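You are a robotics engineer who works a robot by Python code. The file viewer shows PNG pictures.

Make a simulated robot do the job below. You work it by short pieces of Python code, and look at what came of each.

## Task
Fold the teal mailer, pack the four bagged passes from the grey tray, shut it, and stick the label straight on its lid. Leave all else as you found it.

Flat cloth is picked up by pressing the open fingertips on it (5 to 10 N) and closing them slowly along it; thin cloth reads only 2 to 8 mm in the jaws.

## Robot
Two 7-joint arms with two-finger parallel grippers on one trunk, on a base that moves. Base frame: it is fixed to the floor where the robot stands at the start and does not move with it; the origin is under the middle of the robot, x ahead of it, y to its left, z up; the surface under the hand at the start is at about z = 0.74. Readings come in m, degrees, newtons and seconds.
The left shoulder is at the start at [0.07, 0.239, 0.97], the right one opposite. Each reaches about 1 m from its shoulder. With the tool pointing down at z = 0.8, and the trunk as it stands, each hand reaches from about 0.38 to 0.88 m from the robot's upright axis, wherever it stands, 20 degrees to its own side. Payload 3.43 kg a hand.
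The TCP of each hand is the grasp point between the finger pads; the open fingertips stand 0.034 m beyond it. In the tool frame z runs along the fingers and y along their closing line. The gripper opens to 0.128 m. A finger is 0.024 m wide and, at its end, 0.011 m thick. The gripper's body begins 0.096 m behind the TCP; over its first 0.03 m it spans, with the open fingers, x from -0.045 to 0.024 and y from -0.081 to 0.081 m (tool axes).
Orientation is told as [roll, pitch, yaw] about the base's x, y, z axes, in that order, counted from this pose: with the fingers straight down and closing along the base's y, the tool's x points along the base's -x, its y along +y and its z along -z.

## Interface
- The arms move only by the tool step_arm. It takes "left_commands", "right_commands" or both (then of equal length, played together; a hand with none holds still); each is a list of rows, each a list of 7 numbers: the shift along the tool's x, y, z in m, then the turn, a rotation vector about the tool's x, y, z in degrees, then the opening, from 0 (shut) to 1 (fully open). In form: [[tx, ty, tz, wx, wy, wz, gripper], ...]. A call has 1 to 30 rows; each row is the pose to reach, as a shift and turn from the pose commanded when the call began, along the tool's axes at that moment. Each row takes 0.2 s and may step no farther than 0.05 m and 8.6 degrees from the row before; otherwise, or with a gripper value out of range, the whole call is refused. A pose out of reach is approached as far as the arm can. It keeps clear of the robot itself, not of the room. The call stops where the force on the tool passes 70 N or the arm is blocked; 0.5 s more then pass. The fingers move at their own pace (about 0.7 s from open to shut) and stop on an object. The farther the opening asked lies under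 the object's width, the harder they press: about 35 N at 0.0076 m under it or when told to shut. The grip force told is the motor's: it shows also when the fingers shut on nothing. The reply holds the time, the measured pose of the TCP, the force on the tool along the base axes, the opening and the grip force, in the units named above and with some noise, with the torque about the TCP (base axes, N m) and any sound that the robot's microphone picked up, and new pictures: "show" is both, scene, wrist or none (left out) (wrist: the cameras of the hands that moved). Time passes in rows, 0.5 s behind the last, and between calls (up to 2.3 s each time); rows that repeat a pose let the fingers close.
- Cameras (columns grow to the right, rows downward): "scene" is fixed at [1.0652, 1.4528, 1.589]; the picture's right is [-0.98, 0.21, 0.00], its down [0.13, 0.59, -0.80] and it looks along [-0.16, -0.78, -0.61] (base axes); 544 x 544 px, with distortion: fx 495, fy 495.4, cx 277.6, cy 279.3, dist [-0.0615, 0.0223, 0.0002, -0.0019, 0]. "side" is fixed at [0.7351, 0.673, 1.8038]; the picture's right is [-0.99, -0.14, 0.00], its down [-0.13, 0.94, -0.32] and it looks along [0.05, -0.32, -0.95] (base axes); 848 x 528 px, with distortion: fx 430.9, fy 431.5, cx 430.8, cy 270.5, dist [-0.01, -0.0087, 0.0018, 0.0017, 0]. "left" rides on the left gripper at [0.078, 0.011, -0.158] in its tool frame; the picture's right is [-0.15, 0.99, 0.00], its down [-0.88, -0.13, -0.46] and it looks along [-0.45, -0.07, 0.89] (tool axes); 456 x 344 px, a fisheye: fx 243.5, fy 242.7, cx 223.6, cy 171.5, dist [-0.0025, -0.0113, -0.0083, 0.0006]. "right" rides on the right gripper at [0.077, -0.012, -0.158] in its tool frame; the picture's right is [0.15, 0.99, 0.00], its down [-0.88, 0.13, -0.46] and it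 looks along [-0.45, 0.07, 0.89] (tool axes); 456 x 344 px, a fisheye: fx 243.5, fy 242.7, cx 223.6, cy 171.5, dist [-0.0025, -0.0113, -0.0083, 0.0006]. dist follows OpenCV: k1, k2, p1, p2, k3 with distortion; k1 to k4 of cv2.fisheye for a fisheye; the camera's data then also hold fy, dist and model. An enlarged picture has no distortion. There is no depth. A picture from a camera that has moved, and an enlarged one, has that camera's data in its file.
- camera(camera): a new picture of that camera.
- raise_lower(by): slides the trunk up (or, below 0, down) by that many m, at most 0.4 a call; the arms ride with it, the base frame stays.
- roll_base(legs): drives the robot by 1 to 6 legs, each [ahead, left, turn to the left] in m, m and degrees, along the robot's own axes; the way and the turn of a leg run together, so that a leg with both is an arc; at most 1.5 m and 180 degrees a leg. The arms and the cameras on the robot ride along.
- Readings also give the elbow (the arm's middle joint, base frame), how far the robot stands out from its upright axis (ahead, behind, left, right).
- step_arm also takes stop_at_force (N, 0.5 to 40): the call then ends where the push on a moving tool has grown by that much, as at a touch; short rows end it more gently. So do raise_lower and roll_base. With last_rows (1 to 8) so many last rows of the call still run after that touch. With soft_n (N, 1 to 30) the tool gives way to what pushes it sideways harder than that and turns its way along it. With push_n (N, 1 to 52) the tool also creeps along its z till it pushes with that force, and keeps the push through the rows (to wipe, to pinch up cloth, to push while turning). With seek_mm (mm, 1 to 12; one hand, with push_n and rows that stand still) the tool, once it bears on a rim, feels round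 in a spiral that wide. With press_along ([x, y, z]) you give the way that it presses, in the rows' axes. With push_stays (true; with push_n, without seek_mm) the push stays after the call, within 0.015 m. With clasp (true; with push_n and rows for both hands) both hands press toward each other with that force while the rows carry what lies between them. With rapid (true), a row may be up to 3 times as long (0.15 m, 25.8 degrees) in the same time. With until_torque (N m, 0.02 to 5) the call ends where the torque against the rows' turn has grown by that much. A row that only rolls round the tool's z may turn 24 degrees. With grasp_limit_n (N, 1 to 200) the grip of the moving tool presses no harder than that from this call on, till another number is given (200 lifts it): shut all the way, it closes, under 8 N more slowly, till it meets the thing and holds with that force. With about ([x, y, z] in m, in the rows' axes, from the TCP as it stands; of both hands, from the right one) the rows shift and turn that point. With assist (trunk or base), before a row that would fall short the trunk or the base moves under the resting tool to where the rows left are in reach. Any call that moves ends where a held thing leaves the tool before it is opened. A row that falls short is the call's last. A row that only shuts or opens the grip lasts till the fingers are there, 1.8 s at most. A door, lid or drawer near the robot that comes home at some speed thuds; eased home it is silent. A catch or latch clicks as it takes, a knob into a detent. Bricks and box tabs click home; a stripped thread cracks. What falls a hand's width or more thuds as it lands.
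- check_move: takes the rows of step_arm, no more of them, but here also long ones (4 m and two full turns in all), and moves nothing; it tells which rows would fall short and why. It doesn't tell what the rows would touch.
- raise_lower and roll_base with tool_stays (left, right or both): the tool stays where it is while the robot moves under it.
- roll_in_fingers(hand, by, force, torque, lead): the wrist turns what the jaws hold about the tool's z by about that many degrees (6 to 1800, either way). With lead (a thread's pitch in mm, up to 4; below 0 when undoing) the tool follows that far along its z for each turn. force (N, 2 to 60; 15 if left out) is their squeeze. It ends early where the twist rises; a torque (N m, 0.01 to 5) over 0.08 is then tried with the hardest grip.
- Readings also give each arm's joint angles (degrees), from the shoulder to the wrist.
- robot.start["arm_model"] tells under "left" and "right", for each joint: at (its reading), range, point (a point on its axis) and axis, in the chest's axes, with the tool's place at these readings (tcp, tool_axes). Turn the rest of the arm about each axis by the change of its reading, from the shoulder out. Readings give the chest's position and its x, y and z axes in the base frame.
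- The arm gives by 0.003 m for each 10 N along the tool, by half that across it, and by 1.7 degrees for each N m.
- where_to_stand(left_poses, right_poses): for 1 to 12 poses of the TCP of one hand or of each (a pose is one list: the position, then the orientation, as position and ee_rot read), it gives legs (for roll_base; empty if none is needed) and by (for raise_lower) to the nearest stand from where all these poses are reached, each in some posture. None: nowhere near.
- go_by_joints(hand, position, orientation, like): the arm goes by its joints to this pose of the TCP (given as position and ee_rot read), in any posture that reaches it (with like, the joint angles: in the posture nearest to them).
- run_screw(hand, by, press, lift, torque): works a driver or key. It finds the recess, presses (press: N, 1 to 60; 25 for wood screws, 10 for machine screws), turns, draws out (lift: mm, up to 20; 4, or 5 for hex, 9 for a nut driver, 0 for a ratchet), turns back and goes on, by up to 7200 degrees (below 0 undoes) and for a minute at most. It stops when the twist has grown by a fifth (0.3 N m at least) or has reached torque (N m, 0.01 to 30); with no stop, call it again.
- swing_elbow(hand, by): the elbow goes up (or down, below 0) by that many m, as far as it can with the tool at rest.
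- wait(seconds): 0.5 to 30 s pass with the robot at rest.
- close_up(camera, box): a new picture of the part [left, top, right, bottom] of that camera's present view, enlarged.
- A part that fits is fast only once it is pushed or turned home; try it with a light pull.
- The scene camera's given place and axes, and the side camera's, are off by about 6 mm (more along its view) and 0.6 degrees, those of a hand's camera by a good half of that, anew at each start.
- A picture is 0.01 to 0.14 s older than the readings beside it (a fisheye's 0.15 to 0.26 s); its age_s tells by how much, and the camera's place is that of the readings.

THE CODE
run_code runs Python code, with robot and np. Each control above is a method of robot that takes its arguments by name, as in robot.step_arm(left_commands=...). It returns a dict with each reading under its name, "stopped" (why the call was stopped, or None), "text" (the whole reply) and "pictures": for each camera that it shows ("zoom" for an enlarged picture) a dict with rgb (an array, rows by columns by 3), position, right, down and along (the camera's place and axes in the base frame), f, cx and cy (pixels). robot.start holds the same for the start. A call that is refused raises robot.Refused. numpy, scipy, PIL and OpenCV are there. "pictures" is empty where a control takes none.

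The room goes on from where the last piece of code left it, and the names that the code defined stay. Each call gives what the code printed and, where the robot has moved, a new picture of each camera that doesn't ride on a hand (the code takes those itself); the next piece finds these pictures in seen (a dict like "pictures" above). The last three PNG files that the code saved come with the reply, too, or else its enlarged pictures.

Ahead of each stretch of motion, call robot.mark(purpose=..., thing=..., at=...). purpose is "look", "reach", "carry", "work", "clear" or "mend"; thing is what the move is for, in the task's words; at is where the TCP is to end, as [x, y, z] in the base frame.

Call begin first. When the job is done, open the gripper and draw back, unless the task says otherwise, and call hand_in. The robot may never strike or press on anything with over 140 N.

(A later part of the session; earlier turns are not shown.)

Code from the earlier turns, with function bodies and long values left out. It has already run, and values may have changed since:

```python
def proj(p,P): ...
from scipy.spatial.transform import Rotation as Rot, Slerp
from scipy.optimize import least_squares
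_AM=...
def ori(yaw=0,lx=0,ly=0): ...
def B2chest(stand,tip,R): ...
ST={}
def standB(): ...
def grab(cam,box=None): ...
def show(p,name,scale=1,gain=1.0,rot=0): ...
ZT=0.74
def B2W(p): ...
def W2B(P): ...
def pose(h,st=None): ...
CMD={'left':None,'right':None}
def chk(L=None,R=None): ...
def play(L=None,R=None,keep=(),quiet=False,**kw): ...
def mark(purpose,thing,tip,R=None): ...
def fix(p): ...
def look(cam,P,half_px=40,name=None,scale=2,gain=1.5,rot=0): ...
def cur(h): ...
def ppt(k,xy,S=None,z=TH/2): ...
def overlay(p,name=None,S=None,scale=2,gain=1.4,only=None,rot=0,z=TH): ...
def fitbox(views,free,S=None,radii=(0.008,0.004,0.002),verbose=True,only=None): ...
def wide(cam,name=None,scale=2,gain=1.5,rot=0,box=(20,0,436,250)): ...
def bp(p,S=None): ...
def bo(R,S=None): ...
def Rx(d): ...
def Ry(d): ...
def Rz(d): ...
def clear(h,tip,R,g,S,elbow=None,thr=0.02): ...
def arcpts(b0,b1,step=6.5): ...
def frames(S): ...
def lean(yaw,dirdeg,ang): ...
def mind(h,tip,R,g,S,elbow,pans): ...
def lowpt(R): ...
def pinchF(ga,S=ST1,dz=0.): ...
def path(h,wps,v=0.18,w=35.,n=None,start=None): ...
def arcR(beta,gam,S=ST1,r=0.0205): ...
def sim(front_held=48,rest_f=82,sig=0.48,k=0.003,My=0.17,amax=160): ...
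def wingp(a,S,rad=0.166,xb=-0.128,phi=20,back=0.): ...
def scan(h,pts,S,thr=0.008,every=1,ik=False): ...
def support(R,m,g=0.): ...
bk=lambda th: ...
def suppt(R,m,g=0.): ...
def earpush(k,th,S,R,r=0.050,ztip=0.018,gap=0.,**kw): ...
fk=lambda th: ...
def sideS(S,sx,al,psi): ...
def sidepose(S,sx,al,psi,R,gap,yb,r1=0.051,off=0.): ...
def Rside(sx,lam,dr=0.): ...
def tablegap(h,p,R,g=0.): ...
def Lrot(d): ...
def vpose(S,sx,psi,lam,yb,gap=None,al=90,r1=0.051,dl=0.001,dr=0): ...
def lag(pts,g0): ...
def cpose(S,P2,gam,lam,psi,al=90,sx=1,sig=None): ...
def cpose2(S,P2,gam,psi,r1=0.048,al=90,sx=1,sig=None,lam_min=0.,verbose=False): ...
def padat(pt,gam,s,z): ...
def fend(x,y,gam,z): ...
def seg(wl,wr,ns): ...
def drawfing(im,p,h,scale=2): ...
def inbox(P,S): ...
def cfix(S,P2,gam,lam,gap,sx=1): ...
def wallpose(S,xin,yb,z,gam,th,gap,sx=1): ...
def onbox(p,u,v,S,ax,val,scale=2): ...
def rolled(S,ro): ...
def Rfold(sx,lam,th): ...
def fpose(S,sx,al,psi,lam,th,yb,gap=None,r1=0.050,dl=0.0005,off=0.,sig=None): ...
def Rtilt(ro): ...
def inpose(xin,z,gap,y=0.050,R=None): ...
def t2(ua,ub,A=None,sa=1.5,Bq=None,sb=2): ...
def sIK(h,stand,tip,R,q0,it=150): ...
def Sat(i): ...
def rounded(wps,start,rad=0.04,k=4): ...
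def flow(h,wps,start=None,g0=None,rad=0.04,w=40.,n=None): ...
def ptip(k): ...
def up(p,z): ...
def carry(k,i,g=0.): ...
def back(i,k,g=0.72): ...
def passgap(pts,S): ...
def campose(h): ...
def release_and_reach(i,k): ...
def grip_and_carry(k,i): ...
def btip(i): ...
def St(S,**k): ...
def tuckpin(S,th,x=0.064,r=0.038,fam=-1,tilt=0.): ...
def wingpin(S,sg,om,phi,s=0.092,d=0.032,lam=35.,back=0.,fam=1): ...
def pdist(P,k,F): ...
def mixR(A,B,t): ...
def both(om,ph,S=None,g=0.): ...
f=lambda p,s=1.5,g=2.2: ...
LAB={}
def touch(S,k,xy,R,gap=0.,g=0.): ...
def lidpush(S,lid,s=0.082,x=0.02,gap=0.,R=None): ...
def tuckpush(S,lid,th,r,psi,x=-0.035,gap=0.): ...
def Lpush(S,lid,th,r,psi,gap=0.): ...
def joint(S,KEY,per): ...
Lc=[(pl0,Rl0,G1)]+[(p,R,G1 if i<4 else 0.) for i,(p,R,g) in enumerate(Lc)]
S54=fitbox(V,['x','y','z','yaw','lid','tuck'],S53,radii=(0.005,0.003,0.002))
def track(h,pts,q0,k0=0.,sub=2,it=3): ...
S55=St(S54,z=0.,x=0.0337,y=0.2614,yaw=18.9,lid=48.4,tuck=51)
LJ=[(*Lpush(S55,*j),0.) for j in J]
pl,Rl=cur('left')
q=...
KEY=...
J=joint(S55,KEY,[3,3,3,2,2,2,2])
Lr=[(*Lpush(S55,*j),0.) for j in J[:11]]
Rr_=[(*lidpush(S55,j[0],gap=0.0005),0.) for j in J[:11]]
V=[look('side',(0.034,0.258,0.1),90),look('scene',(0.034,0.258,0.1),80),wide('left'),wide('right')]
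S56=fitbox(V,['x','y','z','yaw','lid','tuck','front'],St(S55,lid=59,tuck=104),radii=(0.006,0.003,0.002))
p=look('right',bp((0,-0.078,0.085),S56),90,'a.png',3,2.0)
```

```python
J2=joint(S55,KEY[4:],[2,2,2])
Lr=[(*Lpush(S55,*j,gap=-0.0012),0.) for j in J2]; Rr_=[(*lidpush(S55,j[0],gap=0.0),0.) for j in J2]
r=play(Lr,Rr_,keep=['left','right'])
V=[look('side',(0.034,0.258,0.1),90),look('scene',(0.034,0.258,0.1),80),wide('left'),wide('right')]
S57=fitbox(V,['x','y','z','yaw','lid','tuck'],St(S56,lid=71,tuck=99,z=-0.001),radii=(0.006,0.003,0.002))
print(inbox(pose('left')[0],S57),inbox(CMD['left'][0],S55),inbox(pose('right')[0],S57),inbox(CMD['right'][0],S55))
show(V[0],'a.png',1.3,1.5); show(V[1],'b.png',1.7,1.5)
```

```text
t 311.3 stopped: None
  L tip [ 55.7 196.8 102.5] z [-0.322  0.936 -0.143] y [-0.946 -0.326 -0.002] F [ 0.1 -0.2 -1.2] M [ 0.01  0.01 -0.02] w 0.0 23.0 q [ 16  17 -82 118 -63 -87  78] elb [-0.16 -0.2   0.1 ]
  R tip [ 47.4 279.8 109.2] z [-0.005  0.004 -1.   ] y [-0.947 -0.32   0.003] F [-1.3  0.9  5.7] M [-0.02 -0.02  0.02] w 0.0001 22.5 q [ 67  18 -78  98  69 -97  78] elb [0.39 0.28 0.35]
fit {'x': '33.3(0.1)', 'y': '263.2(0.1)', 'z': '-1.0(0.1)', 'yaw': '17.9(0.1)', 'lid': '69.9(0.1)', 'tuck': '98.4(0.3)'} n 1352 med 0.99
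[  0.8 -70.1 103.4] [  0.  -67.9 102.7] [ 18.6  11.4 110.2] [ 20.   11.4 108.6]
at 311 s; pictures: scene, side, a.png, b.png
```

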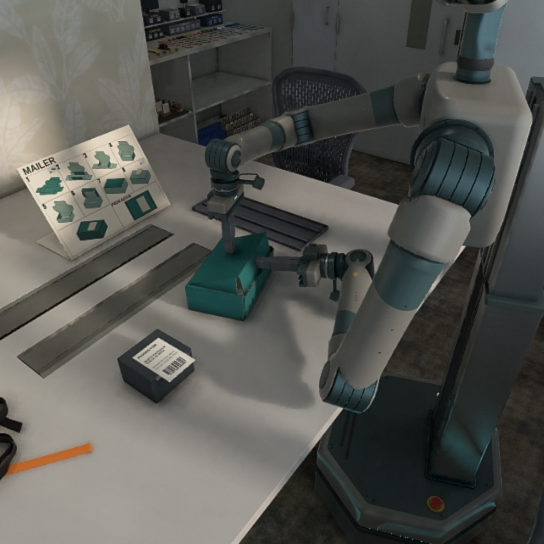

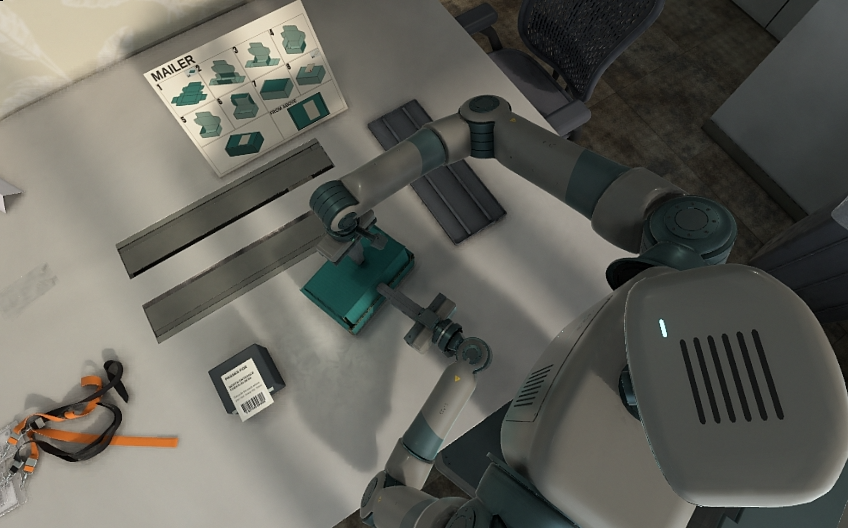

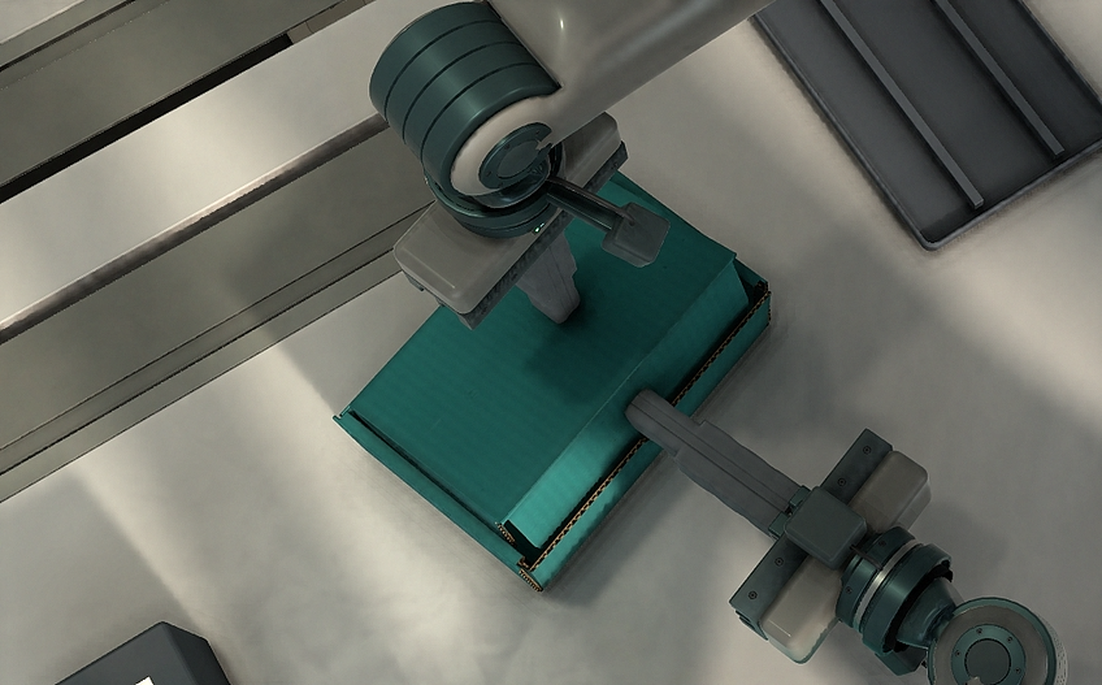

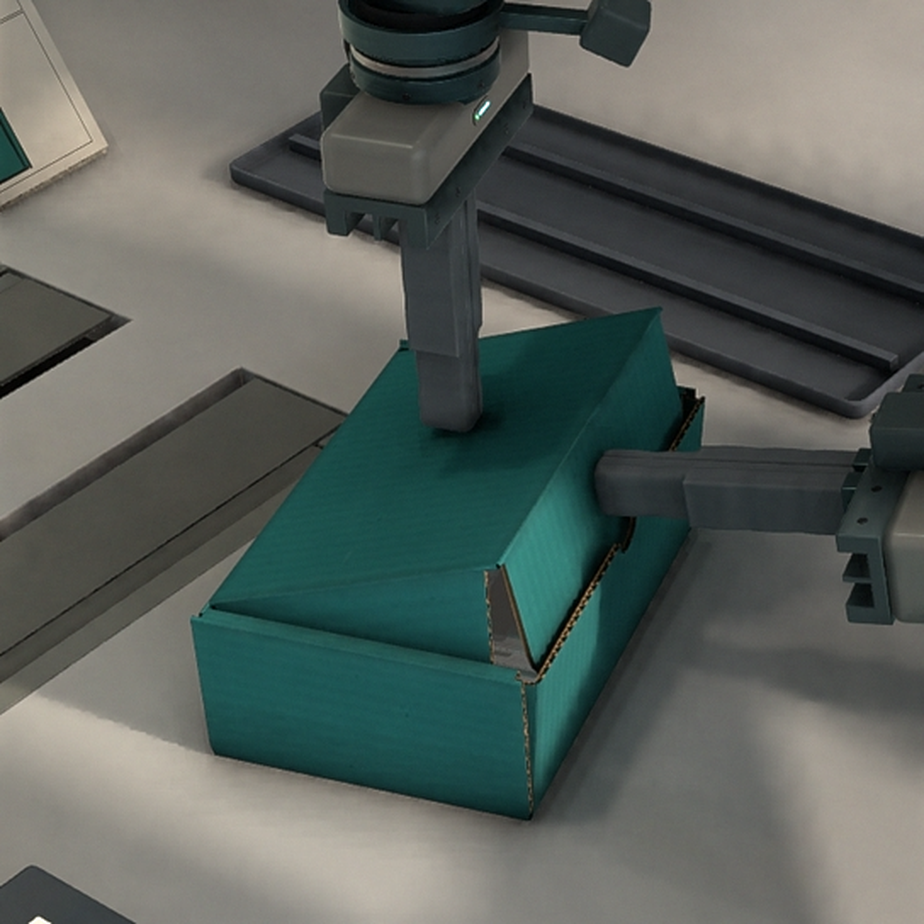

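```python
LC=np.mean(list(LAB.values()),0); LYAW=np.degrees(np.arctan2(*((LAB['FL']+LAB['FR']-LAB['NL']-LAB['NR'])[[0,1]]*[-1,1]))); print(LC,LYAW)
def level(yaw,tilt,side):
    "hand pointing along +y turned by yaw, tilt degrees downward, jaws upright; side=+1 camera to the right"
    z=np.array([0,np.cos(np.radians(tilt)),-np.sin(np.radians(tilt))]); x=np.array([side,0,0.]); return Rz(yaw)@np.c_[x,np.cross(z,x),z]
pl0,Rl0=cur('left'); S58=St(S57,z=0.)
for side in(1,-1):
    Rg=level(LYAW,8,side); pg=np.array([-0.310,0.120,0.073]); pre=pg-0.05*Rg[:,2]
    w=[(pl0-0.05*Rl0[:,2]+[0,0,0.005],mixR(Rl0,Rg,0.05),0.,0.15,0.02),(np.array([-0.12,0.085,0.125]),mixR(Rl0,Rg,0.6),0.16,0.2,0.06),(pre,Rg,0.16,0.2,0.02),(pg,Rg,0.16,0.06)]
    Lc=flow('left',w); print('side',side,len(Lc))
    for k0 in(0.03,0.07):
        o=track('left',Lc,ST['left_joint angles'],k0); print(k0,[(x[0].tolist(),x[1].round(2).tolist()) for x in o[3::4]+[o[-1]]])
    chk(Lc)
p=fix(grab('scene')); p2=fix(grab('side'))
for P in([-0.17,-0.55,0.25],[-0.3,-0.55,0.25]): print(proj(p,B2W(P)),proj(p2,B2W(P)))
```

```text
[-0.3096  0.1639  0.0745] -0.4533197852126215
side 1 17
0.03 [([8, 32, -78, 133, -62, -80, 99], [-0.23, -0.29, 0.13]), ([2, 57, -68, 137, -60, -61, 146], [-0.36, -0.38, 0.25]), ([-30, 58, -18, 119, -89, -22, 172], [-0.33, -0.48, 0.29]), ([6, 71, -62, 109, -90, -40, 172], [-0.41, -0.38, 0.34]), ([6, 70, -61, 108, -90, -38, 172], [-0.41, -0.38, 0.34])]
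0.07 [([5, 31, -75, 133, -62, -77, 97], [-0.22, -0.31, 0.13]), ([-3, 56, -61, 137, -59, -57, 144], [-0.34, -0.39, 0.24]), ([-34, 39, 2, 119, -57, 2, 172], [-0.23, -0.52, 0.21]), ([-26, 42, -1, 109, -28, 8, 154], [-0.26, -0.48, 0.2]), ([-24, 42, -3, 108, -24, 7, 150], [-0.26, -0.47, 0.2])]
check: every row is in reach
side -1 17
0.03 [([14, 33, -87, 128, -69, -84, 60], [-0.25, -0.26, 0.14]), ([17, 56, -90, 131, -72, -72, 51], [-0.37, -0.32, 0.25]), ([23, 74, -90, 118, -83, -56, 55], [-0.42, -0.36, 0.37]), ([26, 73, -87, 109, -87, -48, 56], [-0.42, -0.35, 0.37]), ([27, 72, -87, 108, -86, -47, 56], [-0.42, -0.34, 0.36])]
0.07 [([11, 32, -84, 128, -70, -81, 59], [-0.24, -0.28, 0.14]), ([12, 56, -83, 131, -72, -69, 50], [-0.36, -0.34, 0.25]), ([16, 74, -82, 118, -84, -54, 55], [-0.42, -0.37, 0.36]), ([19, 73, -79, 109, -88, -46, 56], [-0.42, -0.36, 0.36]), ([20, 72, -78, 108, -87, -44, 56], [-0.42, -0.36, 0.35])]
check: every row is in reach
[561.4663 423.7653] [502.4267 745.9756]
[539.9737 492.6706] [428.8611 805.9359]
at 311 s; pictures: scene, side
```

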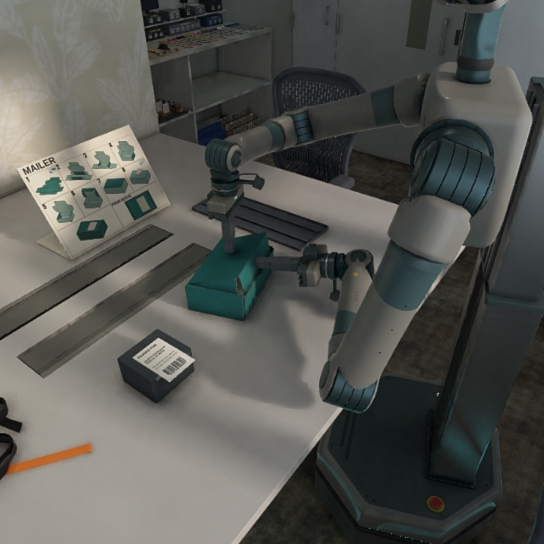

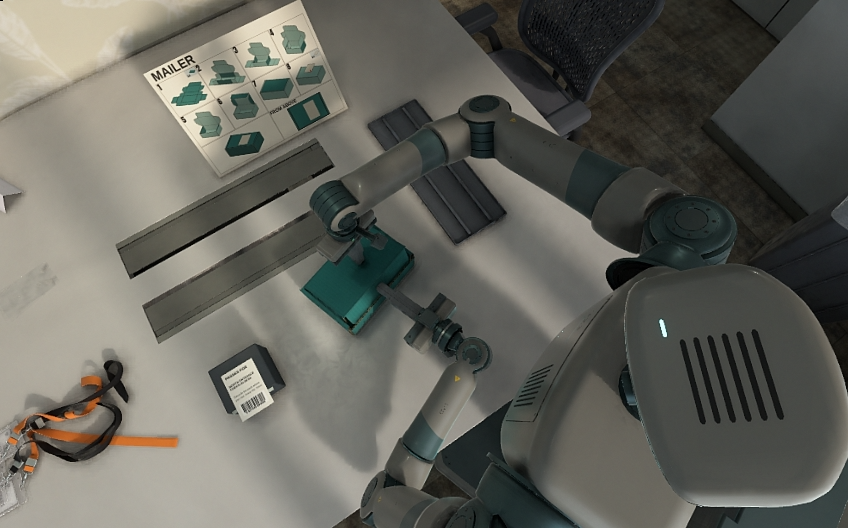

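```python
Rg=level(LYAW,8,-1); pg=np.array([-0.310,0.120,0.073]); pre=pg-0.045*Rg[:,2]
w=[(pl0-0.05*Rl0[:,2]+[0,0,0.005],mixR(Rl0,Rg,0.05),0.,0.15,0.02),(np.array([-0.12,0.082,0.125]),mixR(Rl0,Rg,0.6),0.16,0.2,0.06),(pre+[0.03,-0.002,0.004],mixR(Rl0,Rg,0.97),0.16,0.2,0.015),(pre,Rg,0.16,0.09)]
Lc=flow('left',w); Lc=[(p,R,0. if i<6 else 0.16) for i,(p,R,g) in enumerate(Lc)]
Sc=St(S58,lid=90,tuck=90)
print([(i,clear('left',*x,Sc,None,0.025)) for i,x in enumerate(Lc)])
pr0,Rr0=cur('right'); pe=bp((0.020,0.007,0.0778),S58)
ts=[0,.08,.2,.34,.48,.62,.74,.84,.92,.97,1.]
Rc=[(pr0*(1-t)+pe*t,Rr0,0.) for t in ts]
r=chk(Lc,Rc+[Rc[-1]]*(len(Lc)-len(Rc))); assert 'every row is in reach' in r['text']
mark('work','lid of the mailer',pe,Rr0)
r=play(Lc,Rc,keep=['left','right'])
V=[look('side',(0.034,0.258,0.08),80),look('scene',(0.034,0.258,0.06),70),wide('right')]
S59=fitbox(V,['x','y','z','yaw','lid'],St(S58,lid=91,tuck=90),radii=(0.004,0.002),only=['base','front','back','lid','oL','oR','sL','sR'])
print(inbox(pose('right')[0],S59))
show(V[0],'a.png',1.3,1.5); show(V[1],'b.png',1.7,1.5)
pl=look('left',(-0.31,0.11,0.073),70,'c.png',2,1.3,90)
```

```text
[(0, []), (1, []), (2, []), (3, []), (4, []), (5, []), (6, []), (7, []), (8, []), (9, []), (10, []), (11, []), (12, []), (13, [])]
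check: every row is in reach
t 315.3 stopped: None
  L tip [-310.6   78.2   79.5] z [ 0.004  0.991 -0.136] y [-0.001  0.136  0.991] F [0.2 0.2 0. ] M [-0.01 -0.01 -0.01] w 0.0201 0.0 q [ 32  76 -98 113 -87 -54  56] elb [-0.44 -0.35  0.39]
  R tip [ 47.8 276.2  79.4] z [-0.001  0.003 -1.   ] y [-0.947 -0.322  0.   ] F [ 2.4 -0.1  6.4] M [ 0.05 -0.06 -0.03] w 0.0001 21.9 q [ 65  18 -79  97  66 -95  77] elb [0.39 0.28 0.33]
fit {'x': '31.6(0.1)', 'y': '261.3(0.1)', 'z': '2.3(0.2)', 'yaw': '18.0(0.1)', 'lid': '93.9(0.1)'} n 1096 med 1.03
[20.   9.1 77.1]
at 315 s; pictures: scene, side, a.png, b.png, c.png
```

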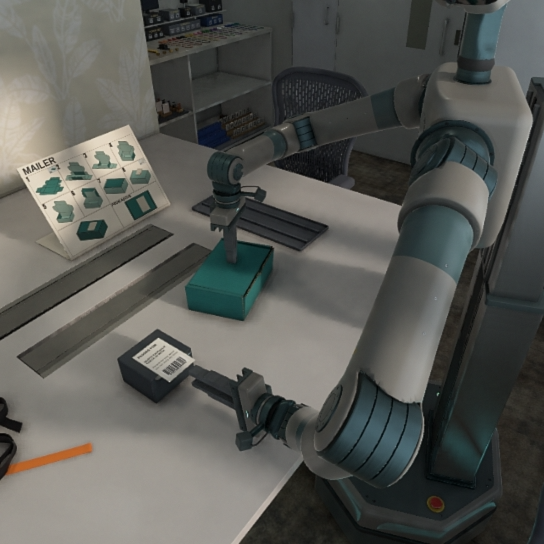

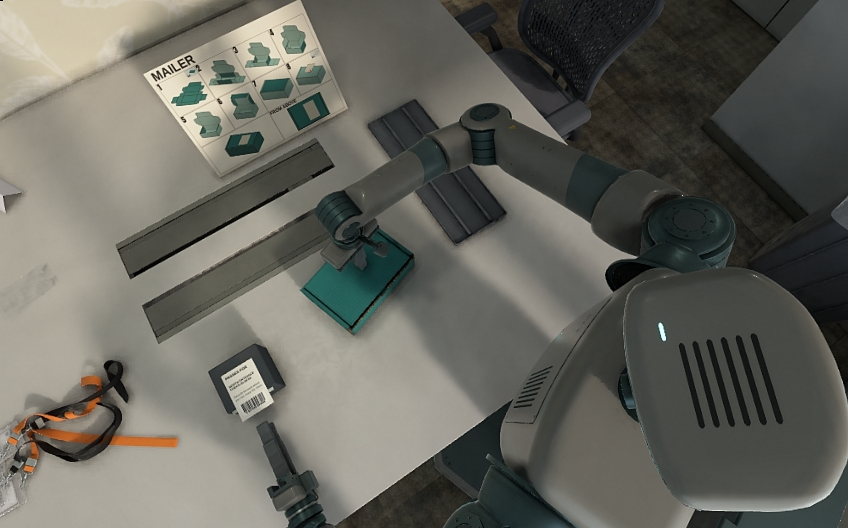

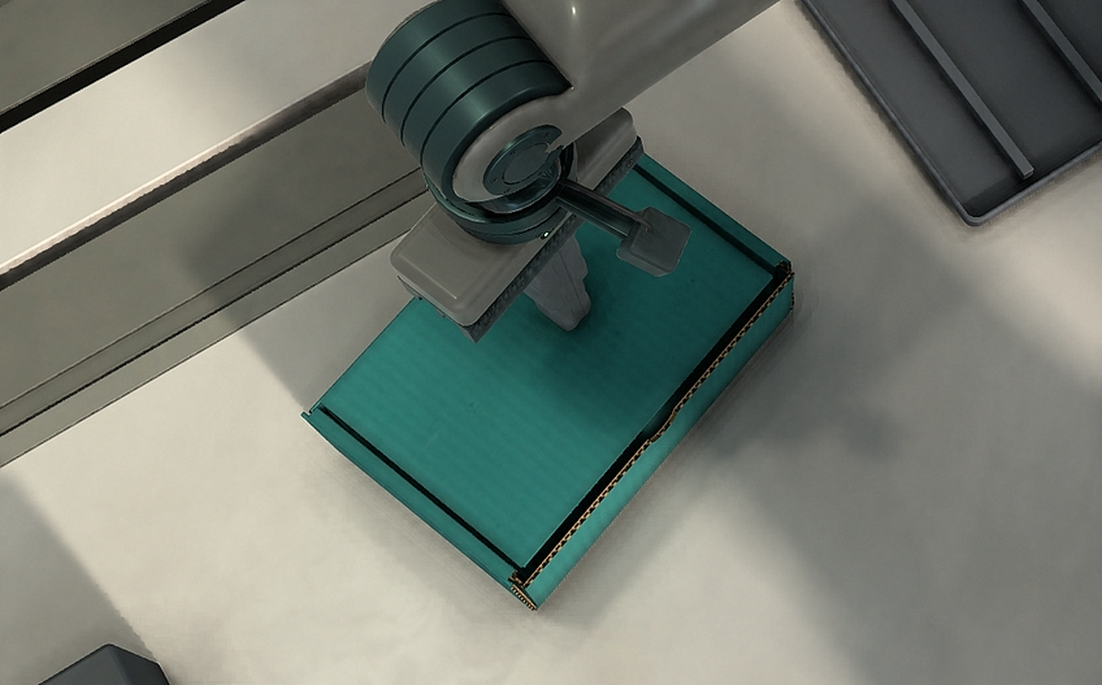

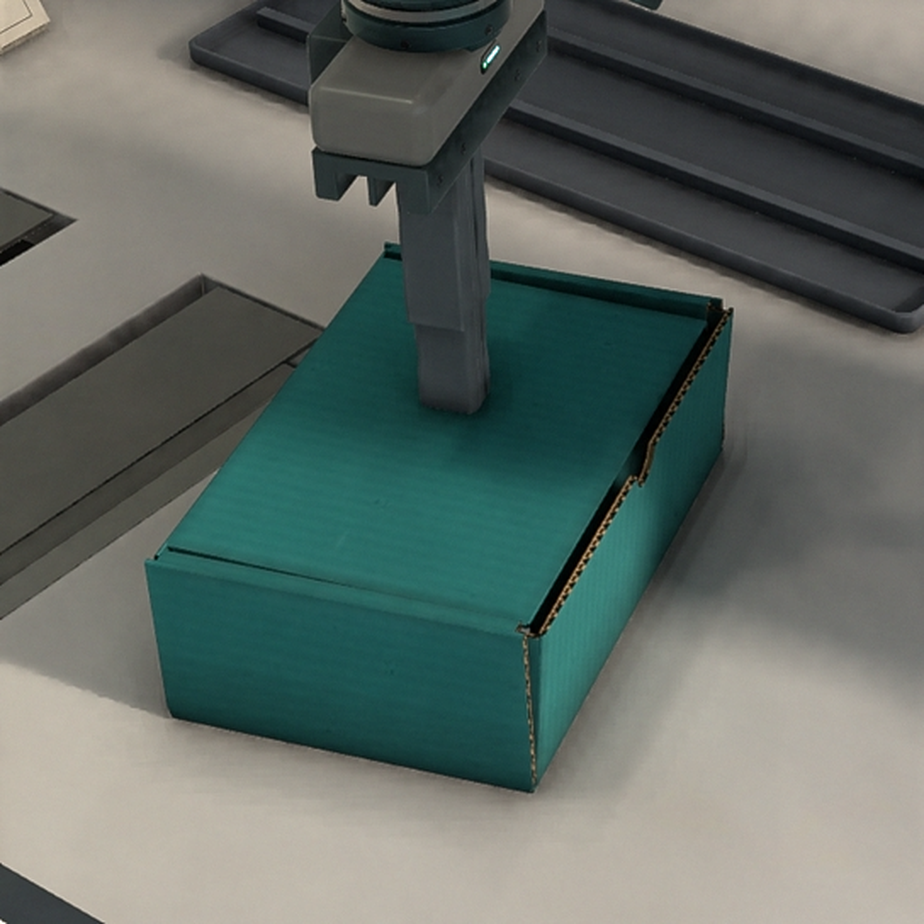

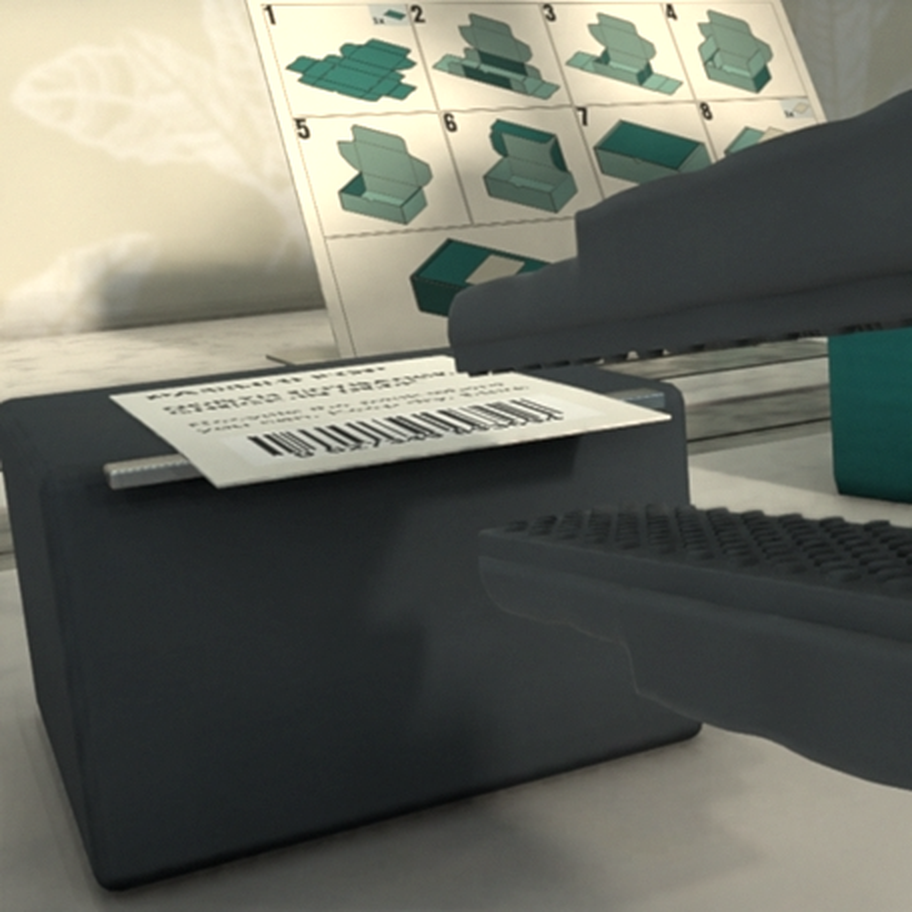

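```python
LW,LLn=0.076,0.114
def labcorn(c,yaw,pitch=0.,roll=0.):
    R=Rz(yaw)@Rx(pitch)@Ry(roll); return {k:c+R@np.array([sx*LW/2,sy*LLn/2,0]) for k,(sx,sy) in dict(NL=(-1,-1),NR=(1,-1),FL=(-1,1),FR=(1,1)).items()}
obs=dict(NL=(218,487),NR=(671,417),FL=(108,394),FR=(447,356))
def unrot(u,v,W=912,s=2): return np.array([(W-1-v+.5)/s-.5,(u+.5)/s-.5])
def res(v):
    C=labcorn(v[:3]/1000,v[3],v[4],v[5]); out=[(proj(pl,B2W(C[k]))-unrot(*obs[k]))*(0.3 if k=='FR' else 1) for k in obs]
    return np.concatenate(out+[(v[:2]-LC[:2]*1000)/4,v[4:6]/0.7])
so=least_squares(res,np.r_[LC*1000,LYAW,0,0]); print(so.x.round(2),so.fun.round(2))
LABP=so.x.copy()
tip,R=pose('left'); w=ST['left_grip_width']/2
for s_ in(1,-1):
    for a_ in(1,-1):
        uv=(proj(pl,B2W(tip+R@np.array([a_*0.012,s_*w,0])))+.5)*2-.5; print(s_,a_,(uv[1].round(),(911-uv[0]).round()))
print(CMD['left'][0])
```

```text
[-313.47  166.1    74.5    -0.51    0.58   -0.07] [ 0.25 -0.15 -0.09  0.26 -0.32  0.19  0.26 -0.66 -0.97  0.56  0.82 -0.09]
1 1 (np.float64(471.0), np.float64(377.0))
1 -1 (np.float64(627.0), np.float64(357.0))
-1 1 (np.float64(490.0), np.float64(523.0))
-1 -1 (np.float64(645.0), np.float64(495.0))
[-0.3104  0.0754  0.0793]
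at 315 s; pictures: none, as the robot has not moved
```

```python
S60=St(S59,z=0.,x=0.0324,y=0.2622,yaw=18.0,lid=92.3,tuck=88)
CMD['left']=(0.8*pose('left')[0]+0.2*CMD['left'][0],CMD['left'][1])
pg=np.array([-0.3128,0.1232,0.0765])
Lc=path('left',[(pg-0.012*Rg[:,2],Rg,0.16,0.08),(pg,Rg,0.16,0.04)])
pw=bp((0.0,0.062,0.122),S60); RV_=bo(ori(0,0,0),S60)
Rc=flow('right',[(cur('right')[0]+[0,0,0.016],RV_,0.,0.05,0.008),(pw,RV_,0.,0.10)])
n=max(len(Lc),len(Rc)); Lc=path('left',[(pg-0.012*Rg[:,2],Rg,0.16,0.08),(pg,Rg,0.16,0.04)],n=n); print(n)
mark('reach','label',pg,Rg)
r=play(Lc,Rc,keep=['left','right'])
V=[look('side',(0.034,0.258,0.08),80),look('scene',(0.034,0.258,0.06),70),wide('right')]
S61=fitbox(V,['x','y','z','yaw','lid'],S60,radii=(0.004,0.002),only=['base','front','back','lid','oL','oR','sL','sR'])
show(V[1],'a.png',1.7,1.5); show(V[2],'b.png',2,1.3,180)
pl=look('left',(-0.313,0.125,0.075),60,'c.png',2,1.3,90)
```

```text
5
t 316.7 stopped: None
  L tip [-312.1  123.6   75.3] z [ 0.007  0.991 -0.136] y [-0.001  0.136  0.991] F [-0.6  0.2 -0.5] M [ 0.02 -0.01  0.  ] w 0.0201 0.1 q [ 34  72 -96 110 -83 -50  55] elb [-0.43 -0.33  0.37]
  R tip [ 12.2 321.9 120.3] z [-0.001  0.002 -1.   ] y [-0.949 -0.314 -0.   ] F [ 0.5 -0.2 -0.2] M [-0.02  0.03 -0.02] w 0.0001 22.4 q [ 70  14 -77  87  70 -96  71] elb [0.35 0.29 0.37]
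fit {'x': '31.4(0.1)', 'y': '261.6(0.1)', 'z': '1.8(0.2)', 'yaw': '18.0(0.0)', 'lid': '94.0(0.2)'} n 1142 med 1.07
at 317 s; pictures: scene, side, a.png, b.png, c.png
```

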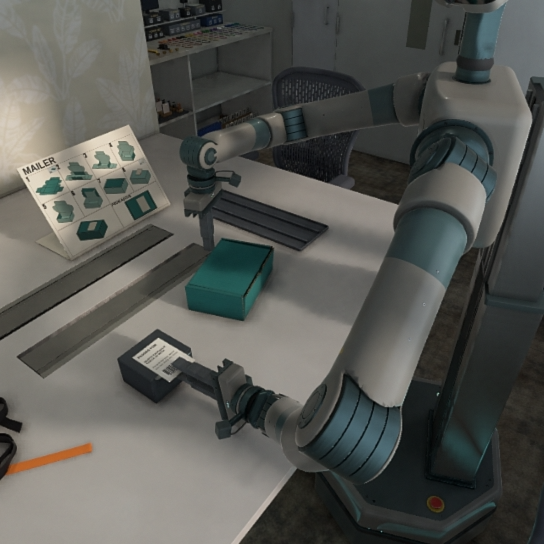

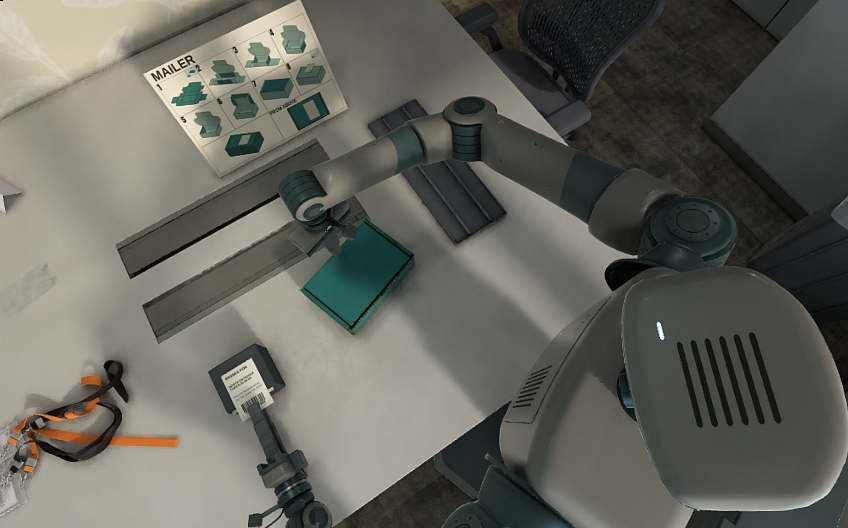

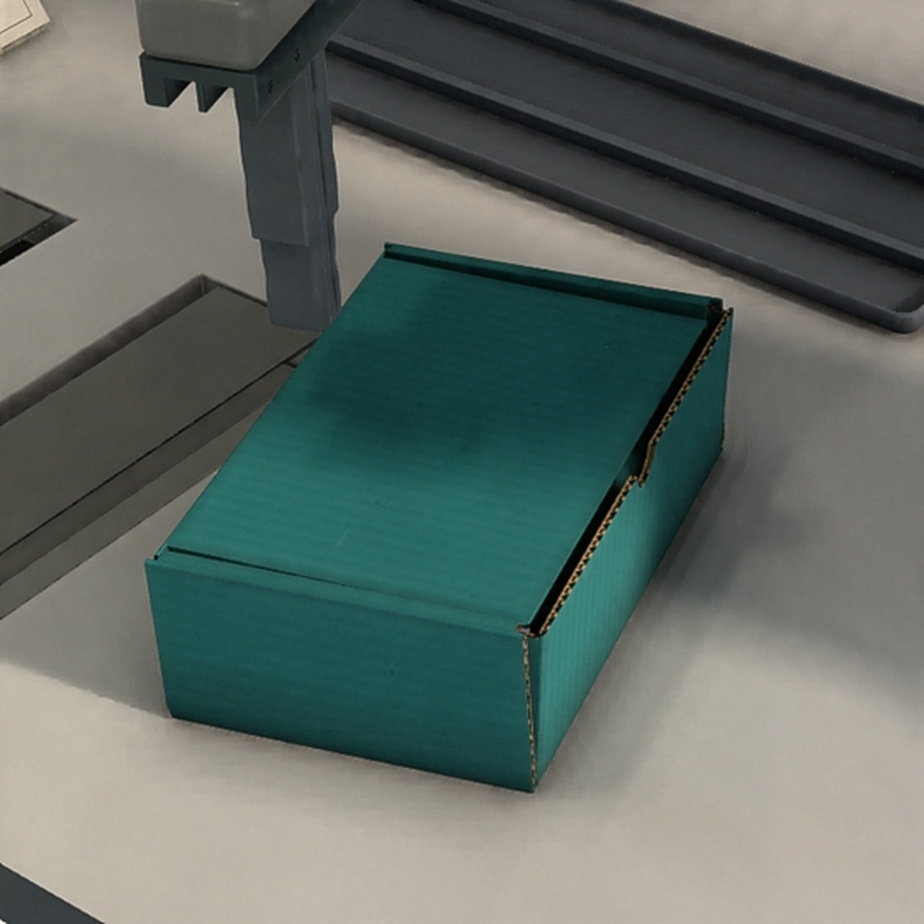

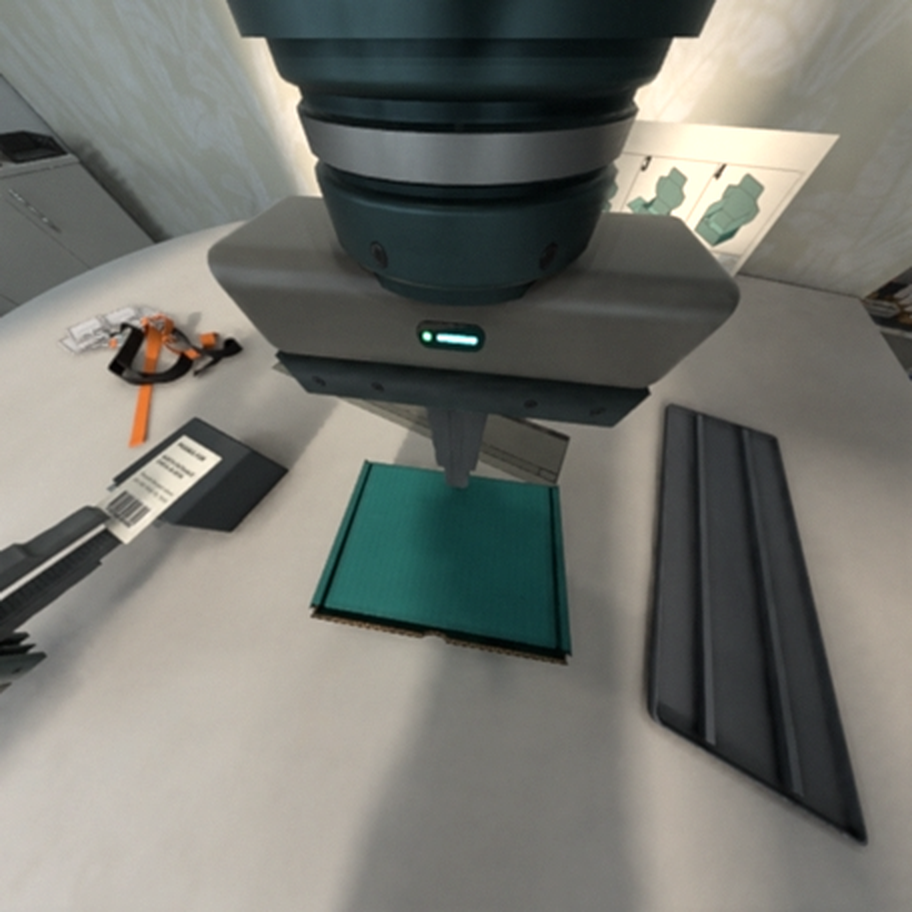

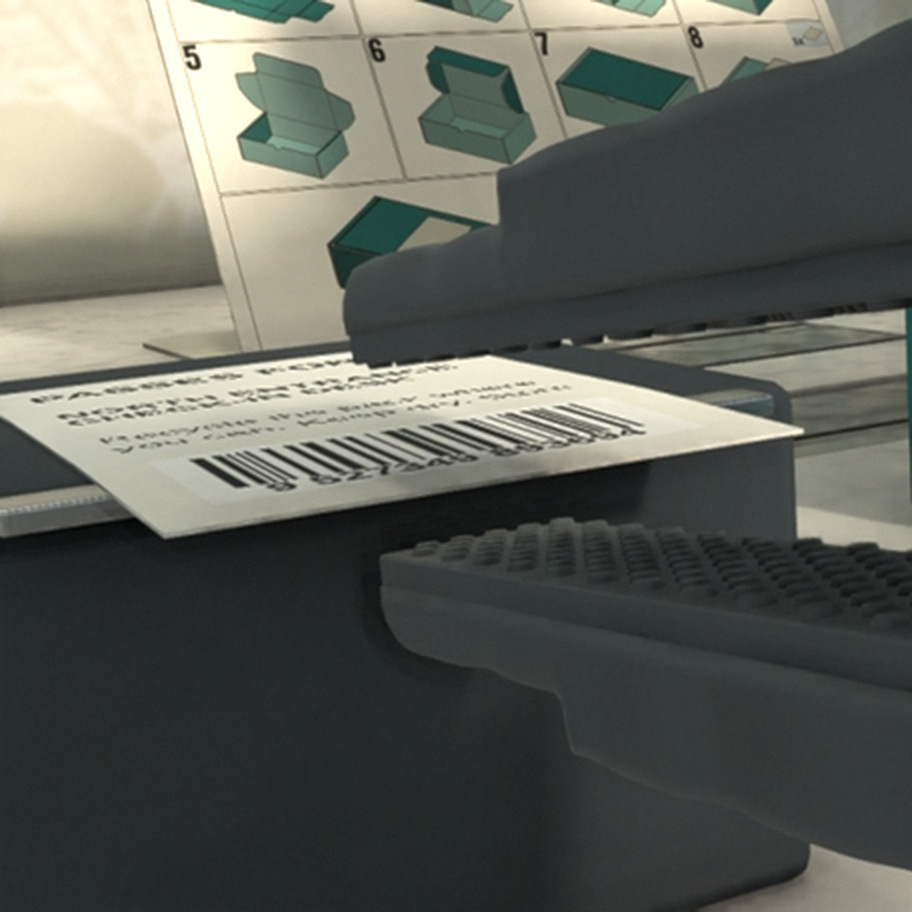

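```python
zs=[0.0795,0.083,0.087,0.092,0.097,0.102]
Lc=[(np.array([pg[0],pg[1]+0.0007*min(1,(z-0.0765)/0.011),z]),Rg,0.) for z in zs]
mark('carry','label',Lc[-1][0],Rg)
r=play(Lc,None,keep=['left'],stop_at_force=8,grasp_limit_n=20)
pl=look('left',pose('left')[0]+np.array([0,0.03,0]),80,'a.png',2,1.3,90)
PS2=look('side',(-0.32,0.18,0.08),50,'b.png',1.5,1.0)
PC2=look('scene',(-0.32,0.18,0.07),48,'c.png',1.8,1.2)
```

```text
t 318.3 stopped: stopped in row 5 (left hand): the force on the tool changed by as much as was asked; the commanded pose now lies on the row's line, as far along as the tool got
  L tip [-311.3  122.8   86.2] z [ 0.008  0.991 -0.136] y [-0.004  0.136  0.991] F [ 0.4 -0.4 -0.2] M [-0.04  0.   -0.02] w 0.0002 28.1 q [ 34  73 -95 111 -83 -49  54] elb [-0.44 -0.34  0.38]
at 318 s; pictures: scene, side, a.png, b.png, c.png
```

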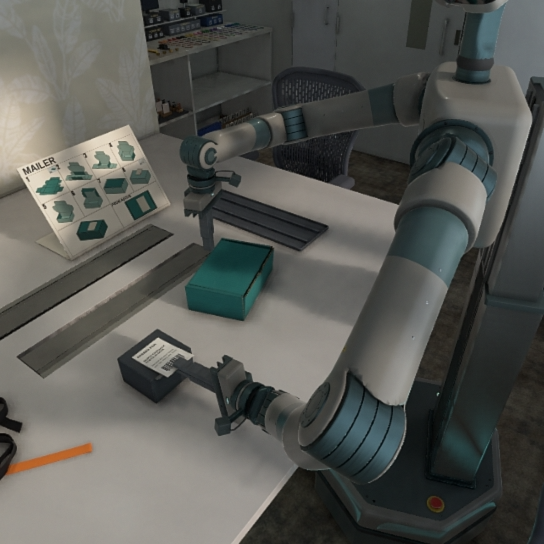

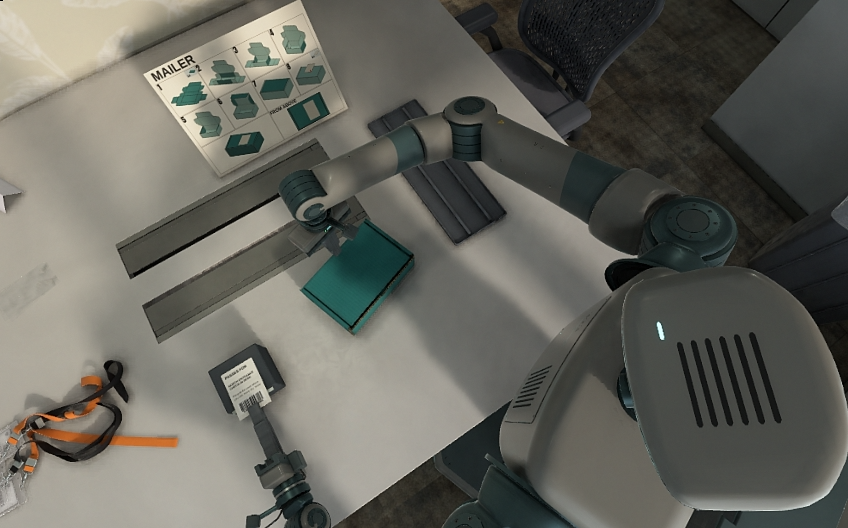

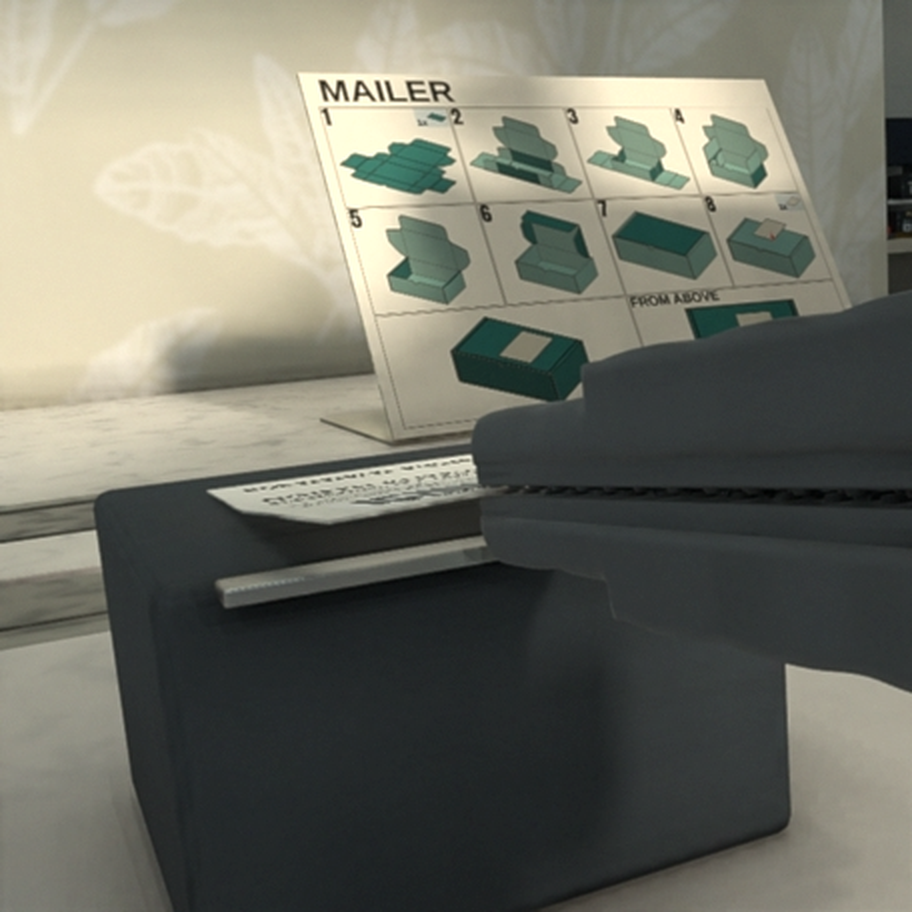

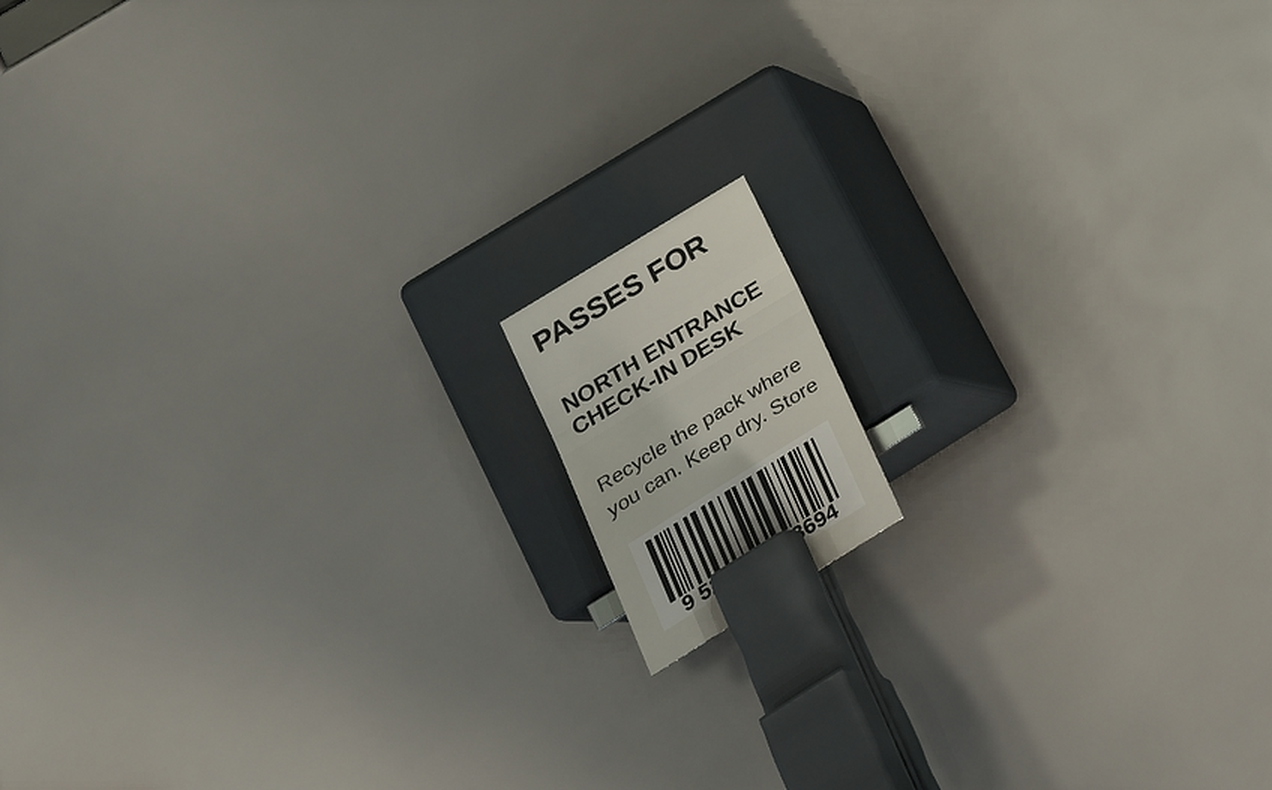

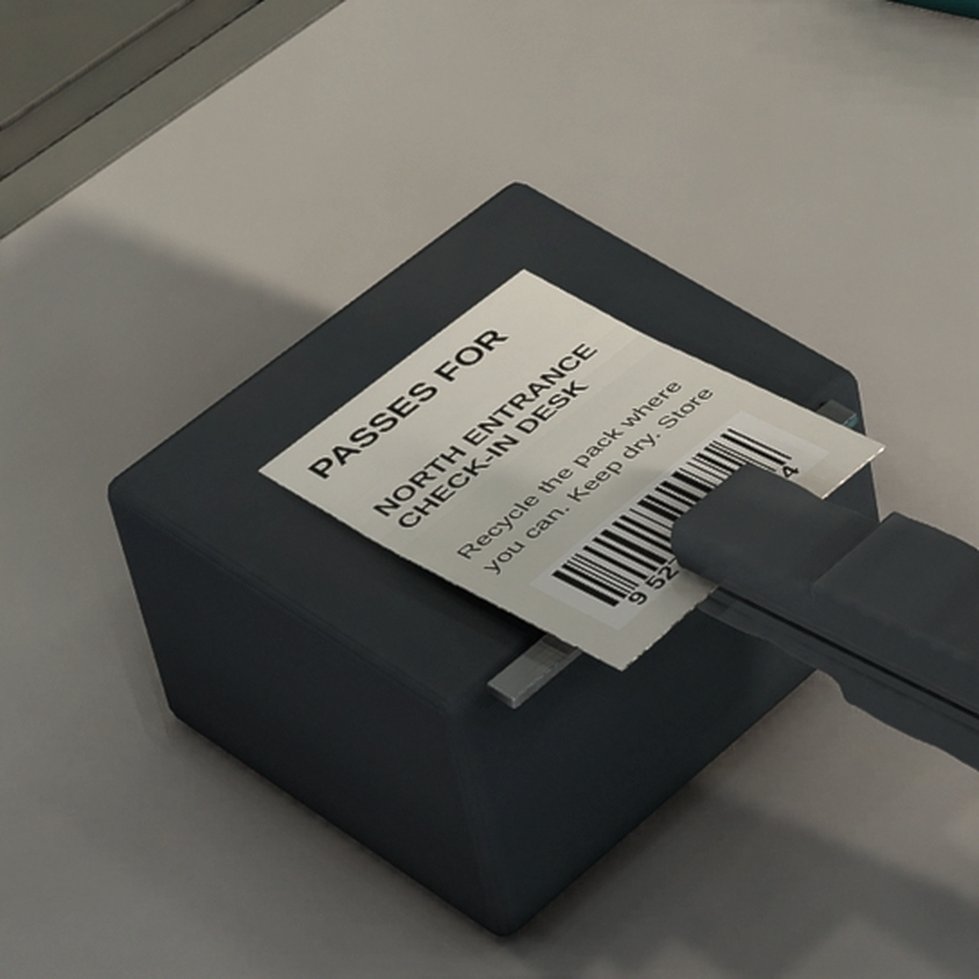

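```python
p0=pose('left')[0]; CMD['left']=(0.5*p0+0.5*np.array([pg[0],pg[1]+0.0007,0.0872]),Rg); p0=CMD['left'][0]
Lc=[(p0+np.array([0,dy,dz])/1000,Rg,0.) for dy,dz in((1,4),(2.5,8.5),(4,13),(5,18),(5,23),(5,28),(4.5,33))]
mark('carry','label',Lc[-1][0],Rg)
r=play(Lc,None,keep=['left'],stop_at_force=10)
pl=look('left',pose('left')[0]+np.array([0,0.03,-0.01]),80,'a.png',2,1.3,90)
PS2=look('side',(-0.32,0.18,0.09),50,'b.png',1.5,1.0)
PC2=look('scene',(-0.32,0.18,0.08),48,'c.png',1.8,1.2)
```

```text
t 320.2 stopped: None
  L tip [-312.4  127.8  118.9] z [ 0.008  0.991 -0.136] y [-0.004  0.136  0.991] F [-0.1  0.1  0.1] M [ 0.03  0.01 -0.03] w 0.0002 28.6 q [ 36  76 -94 116 -79 -47  51] elb [-0.44 -0.35  0.39]
at 320 s; pictures: scene, side, a.png, b.png, c.png
```

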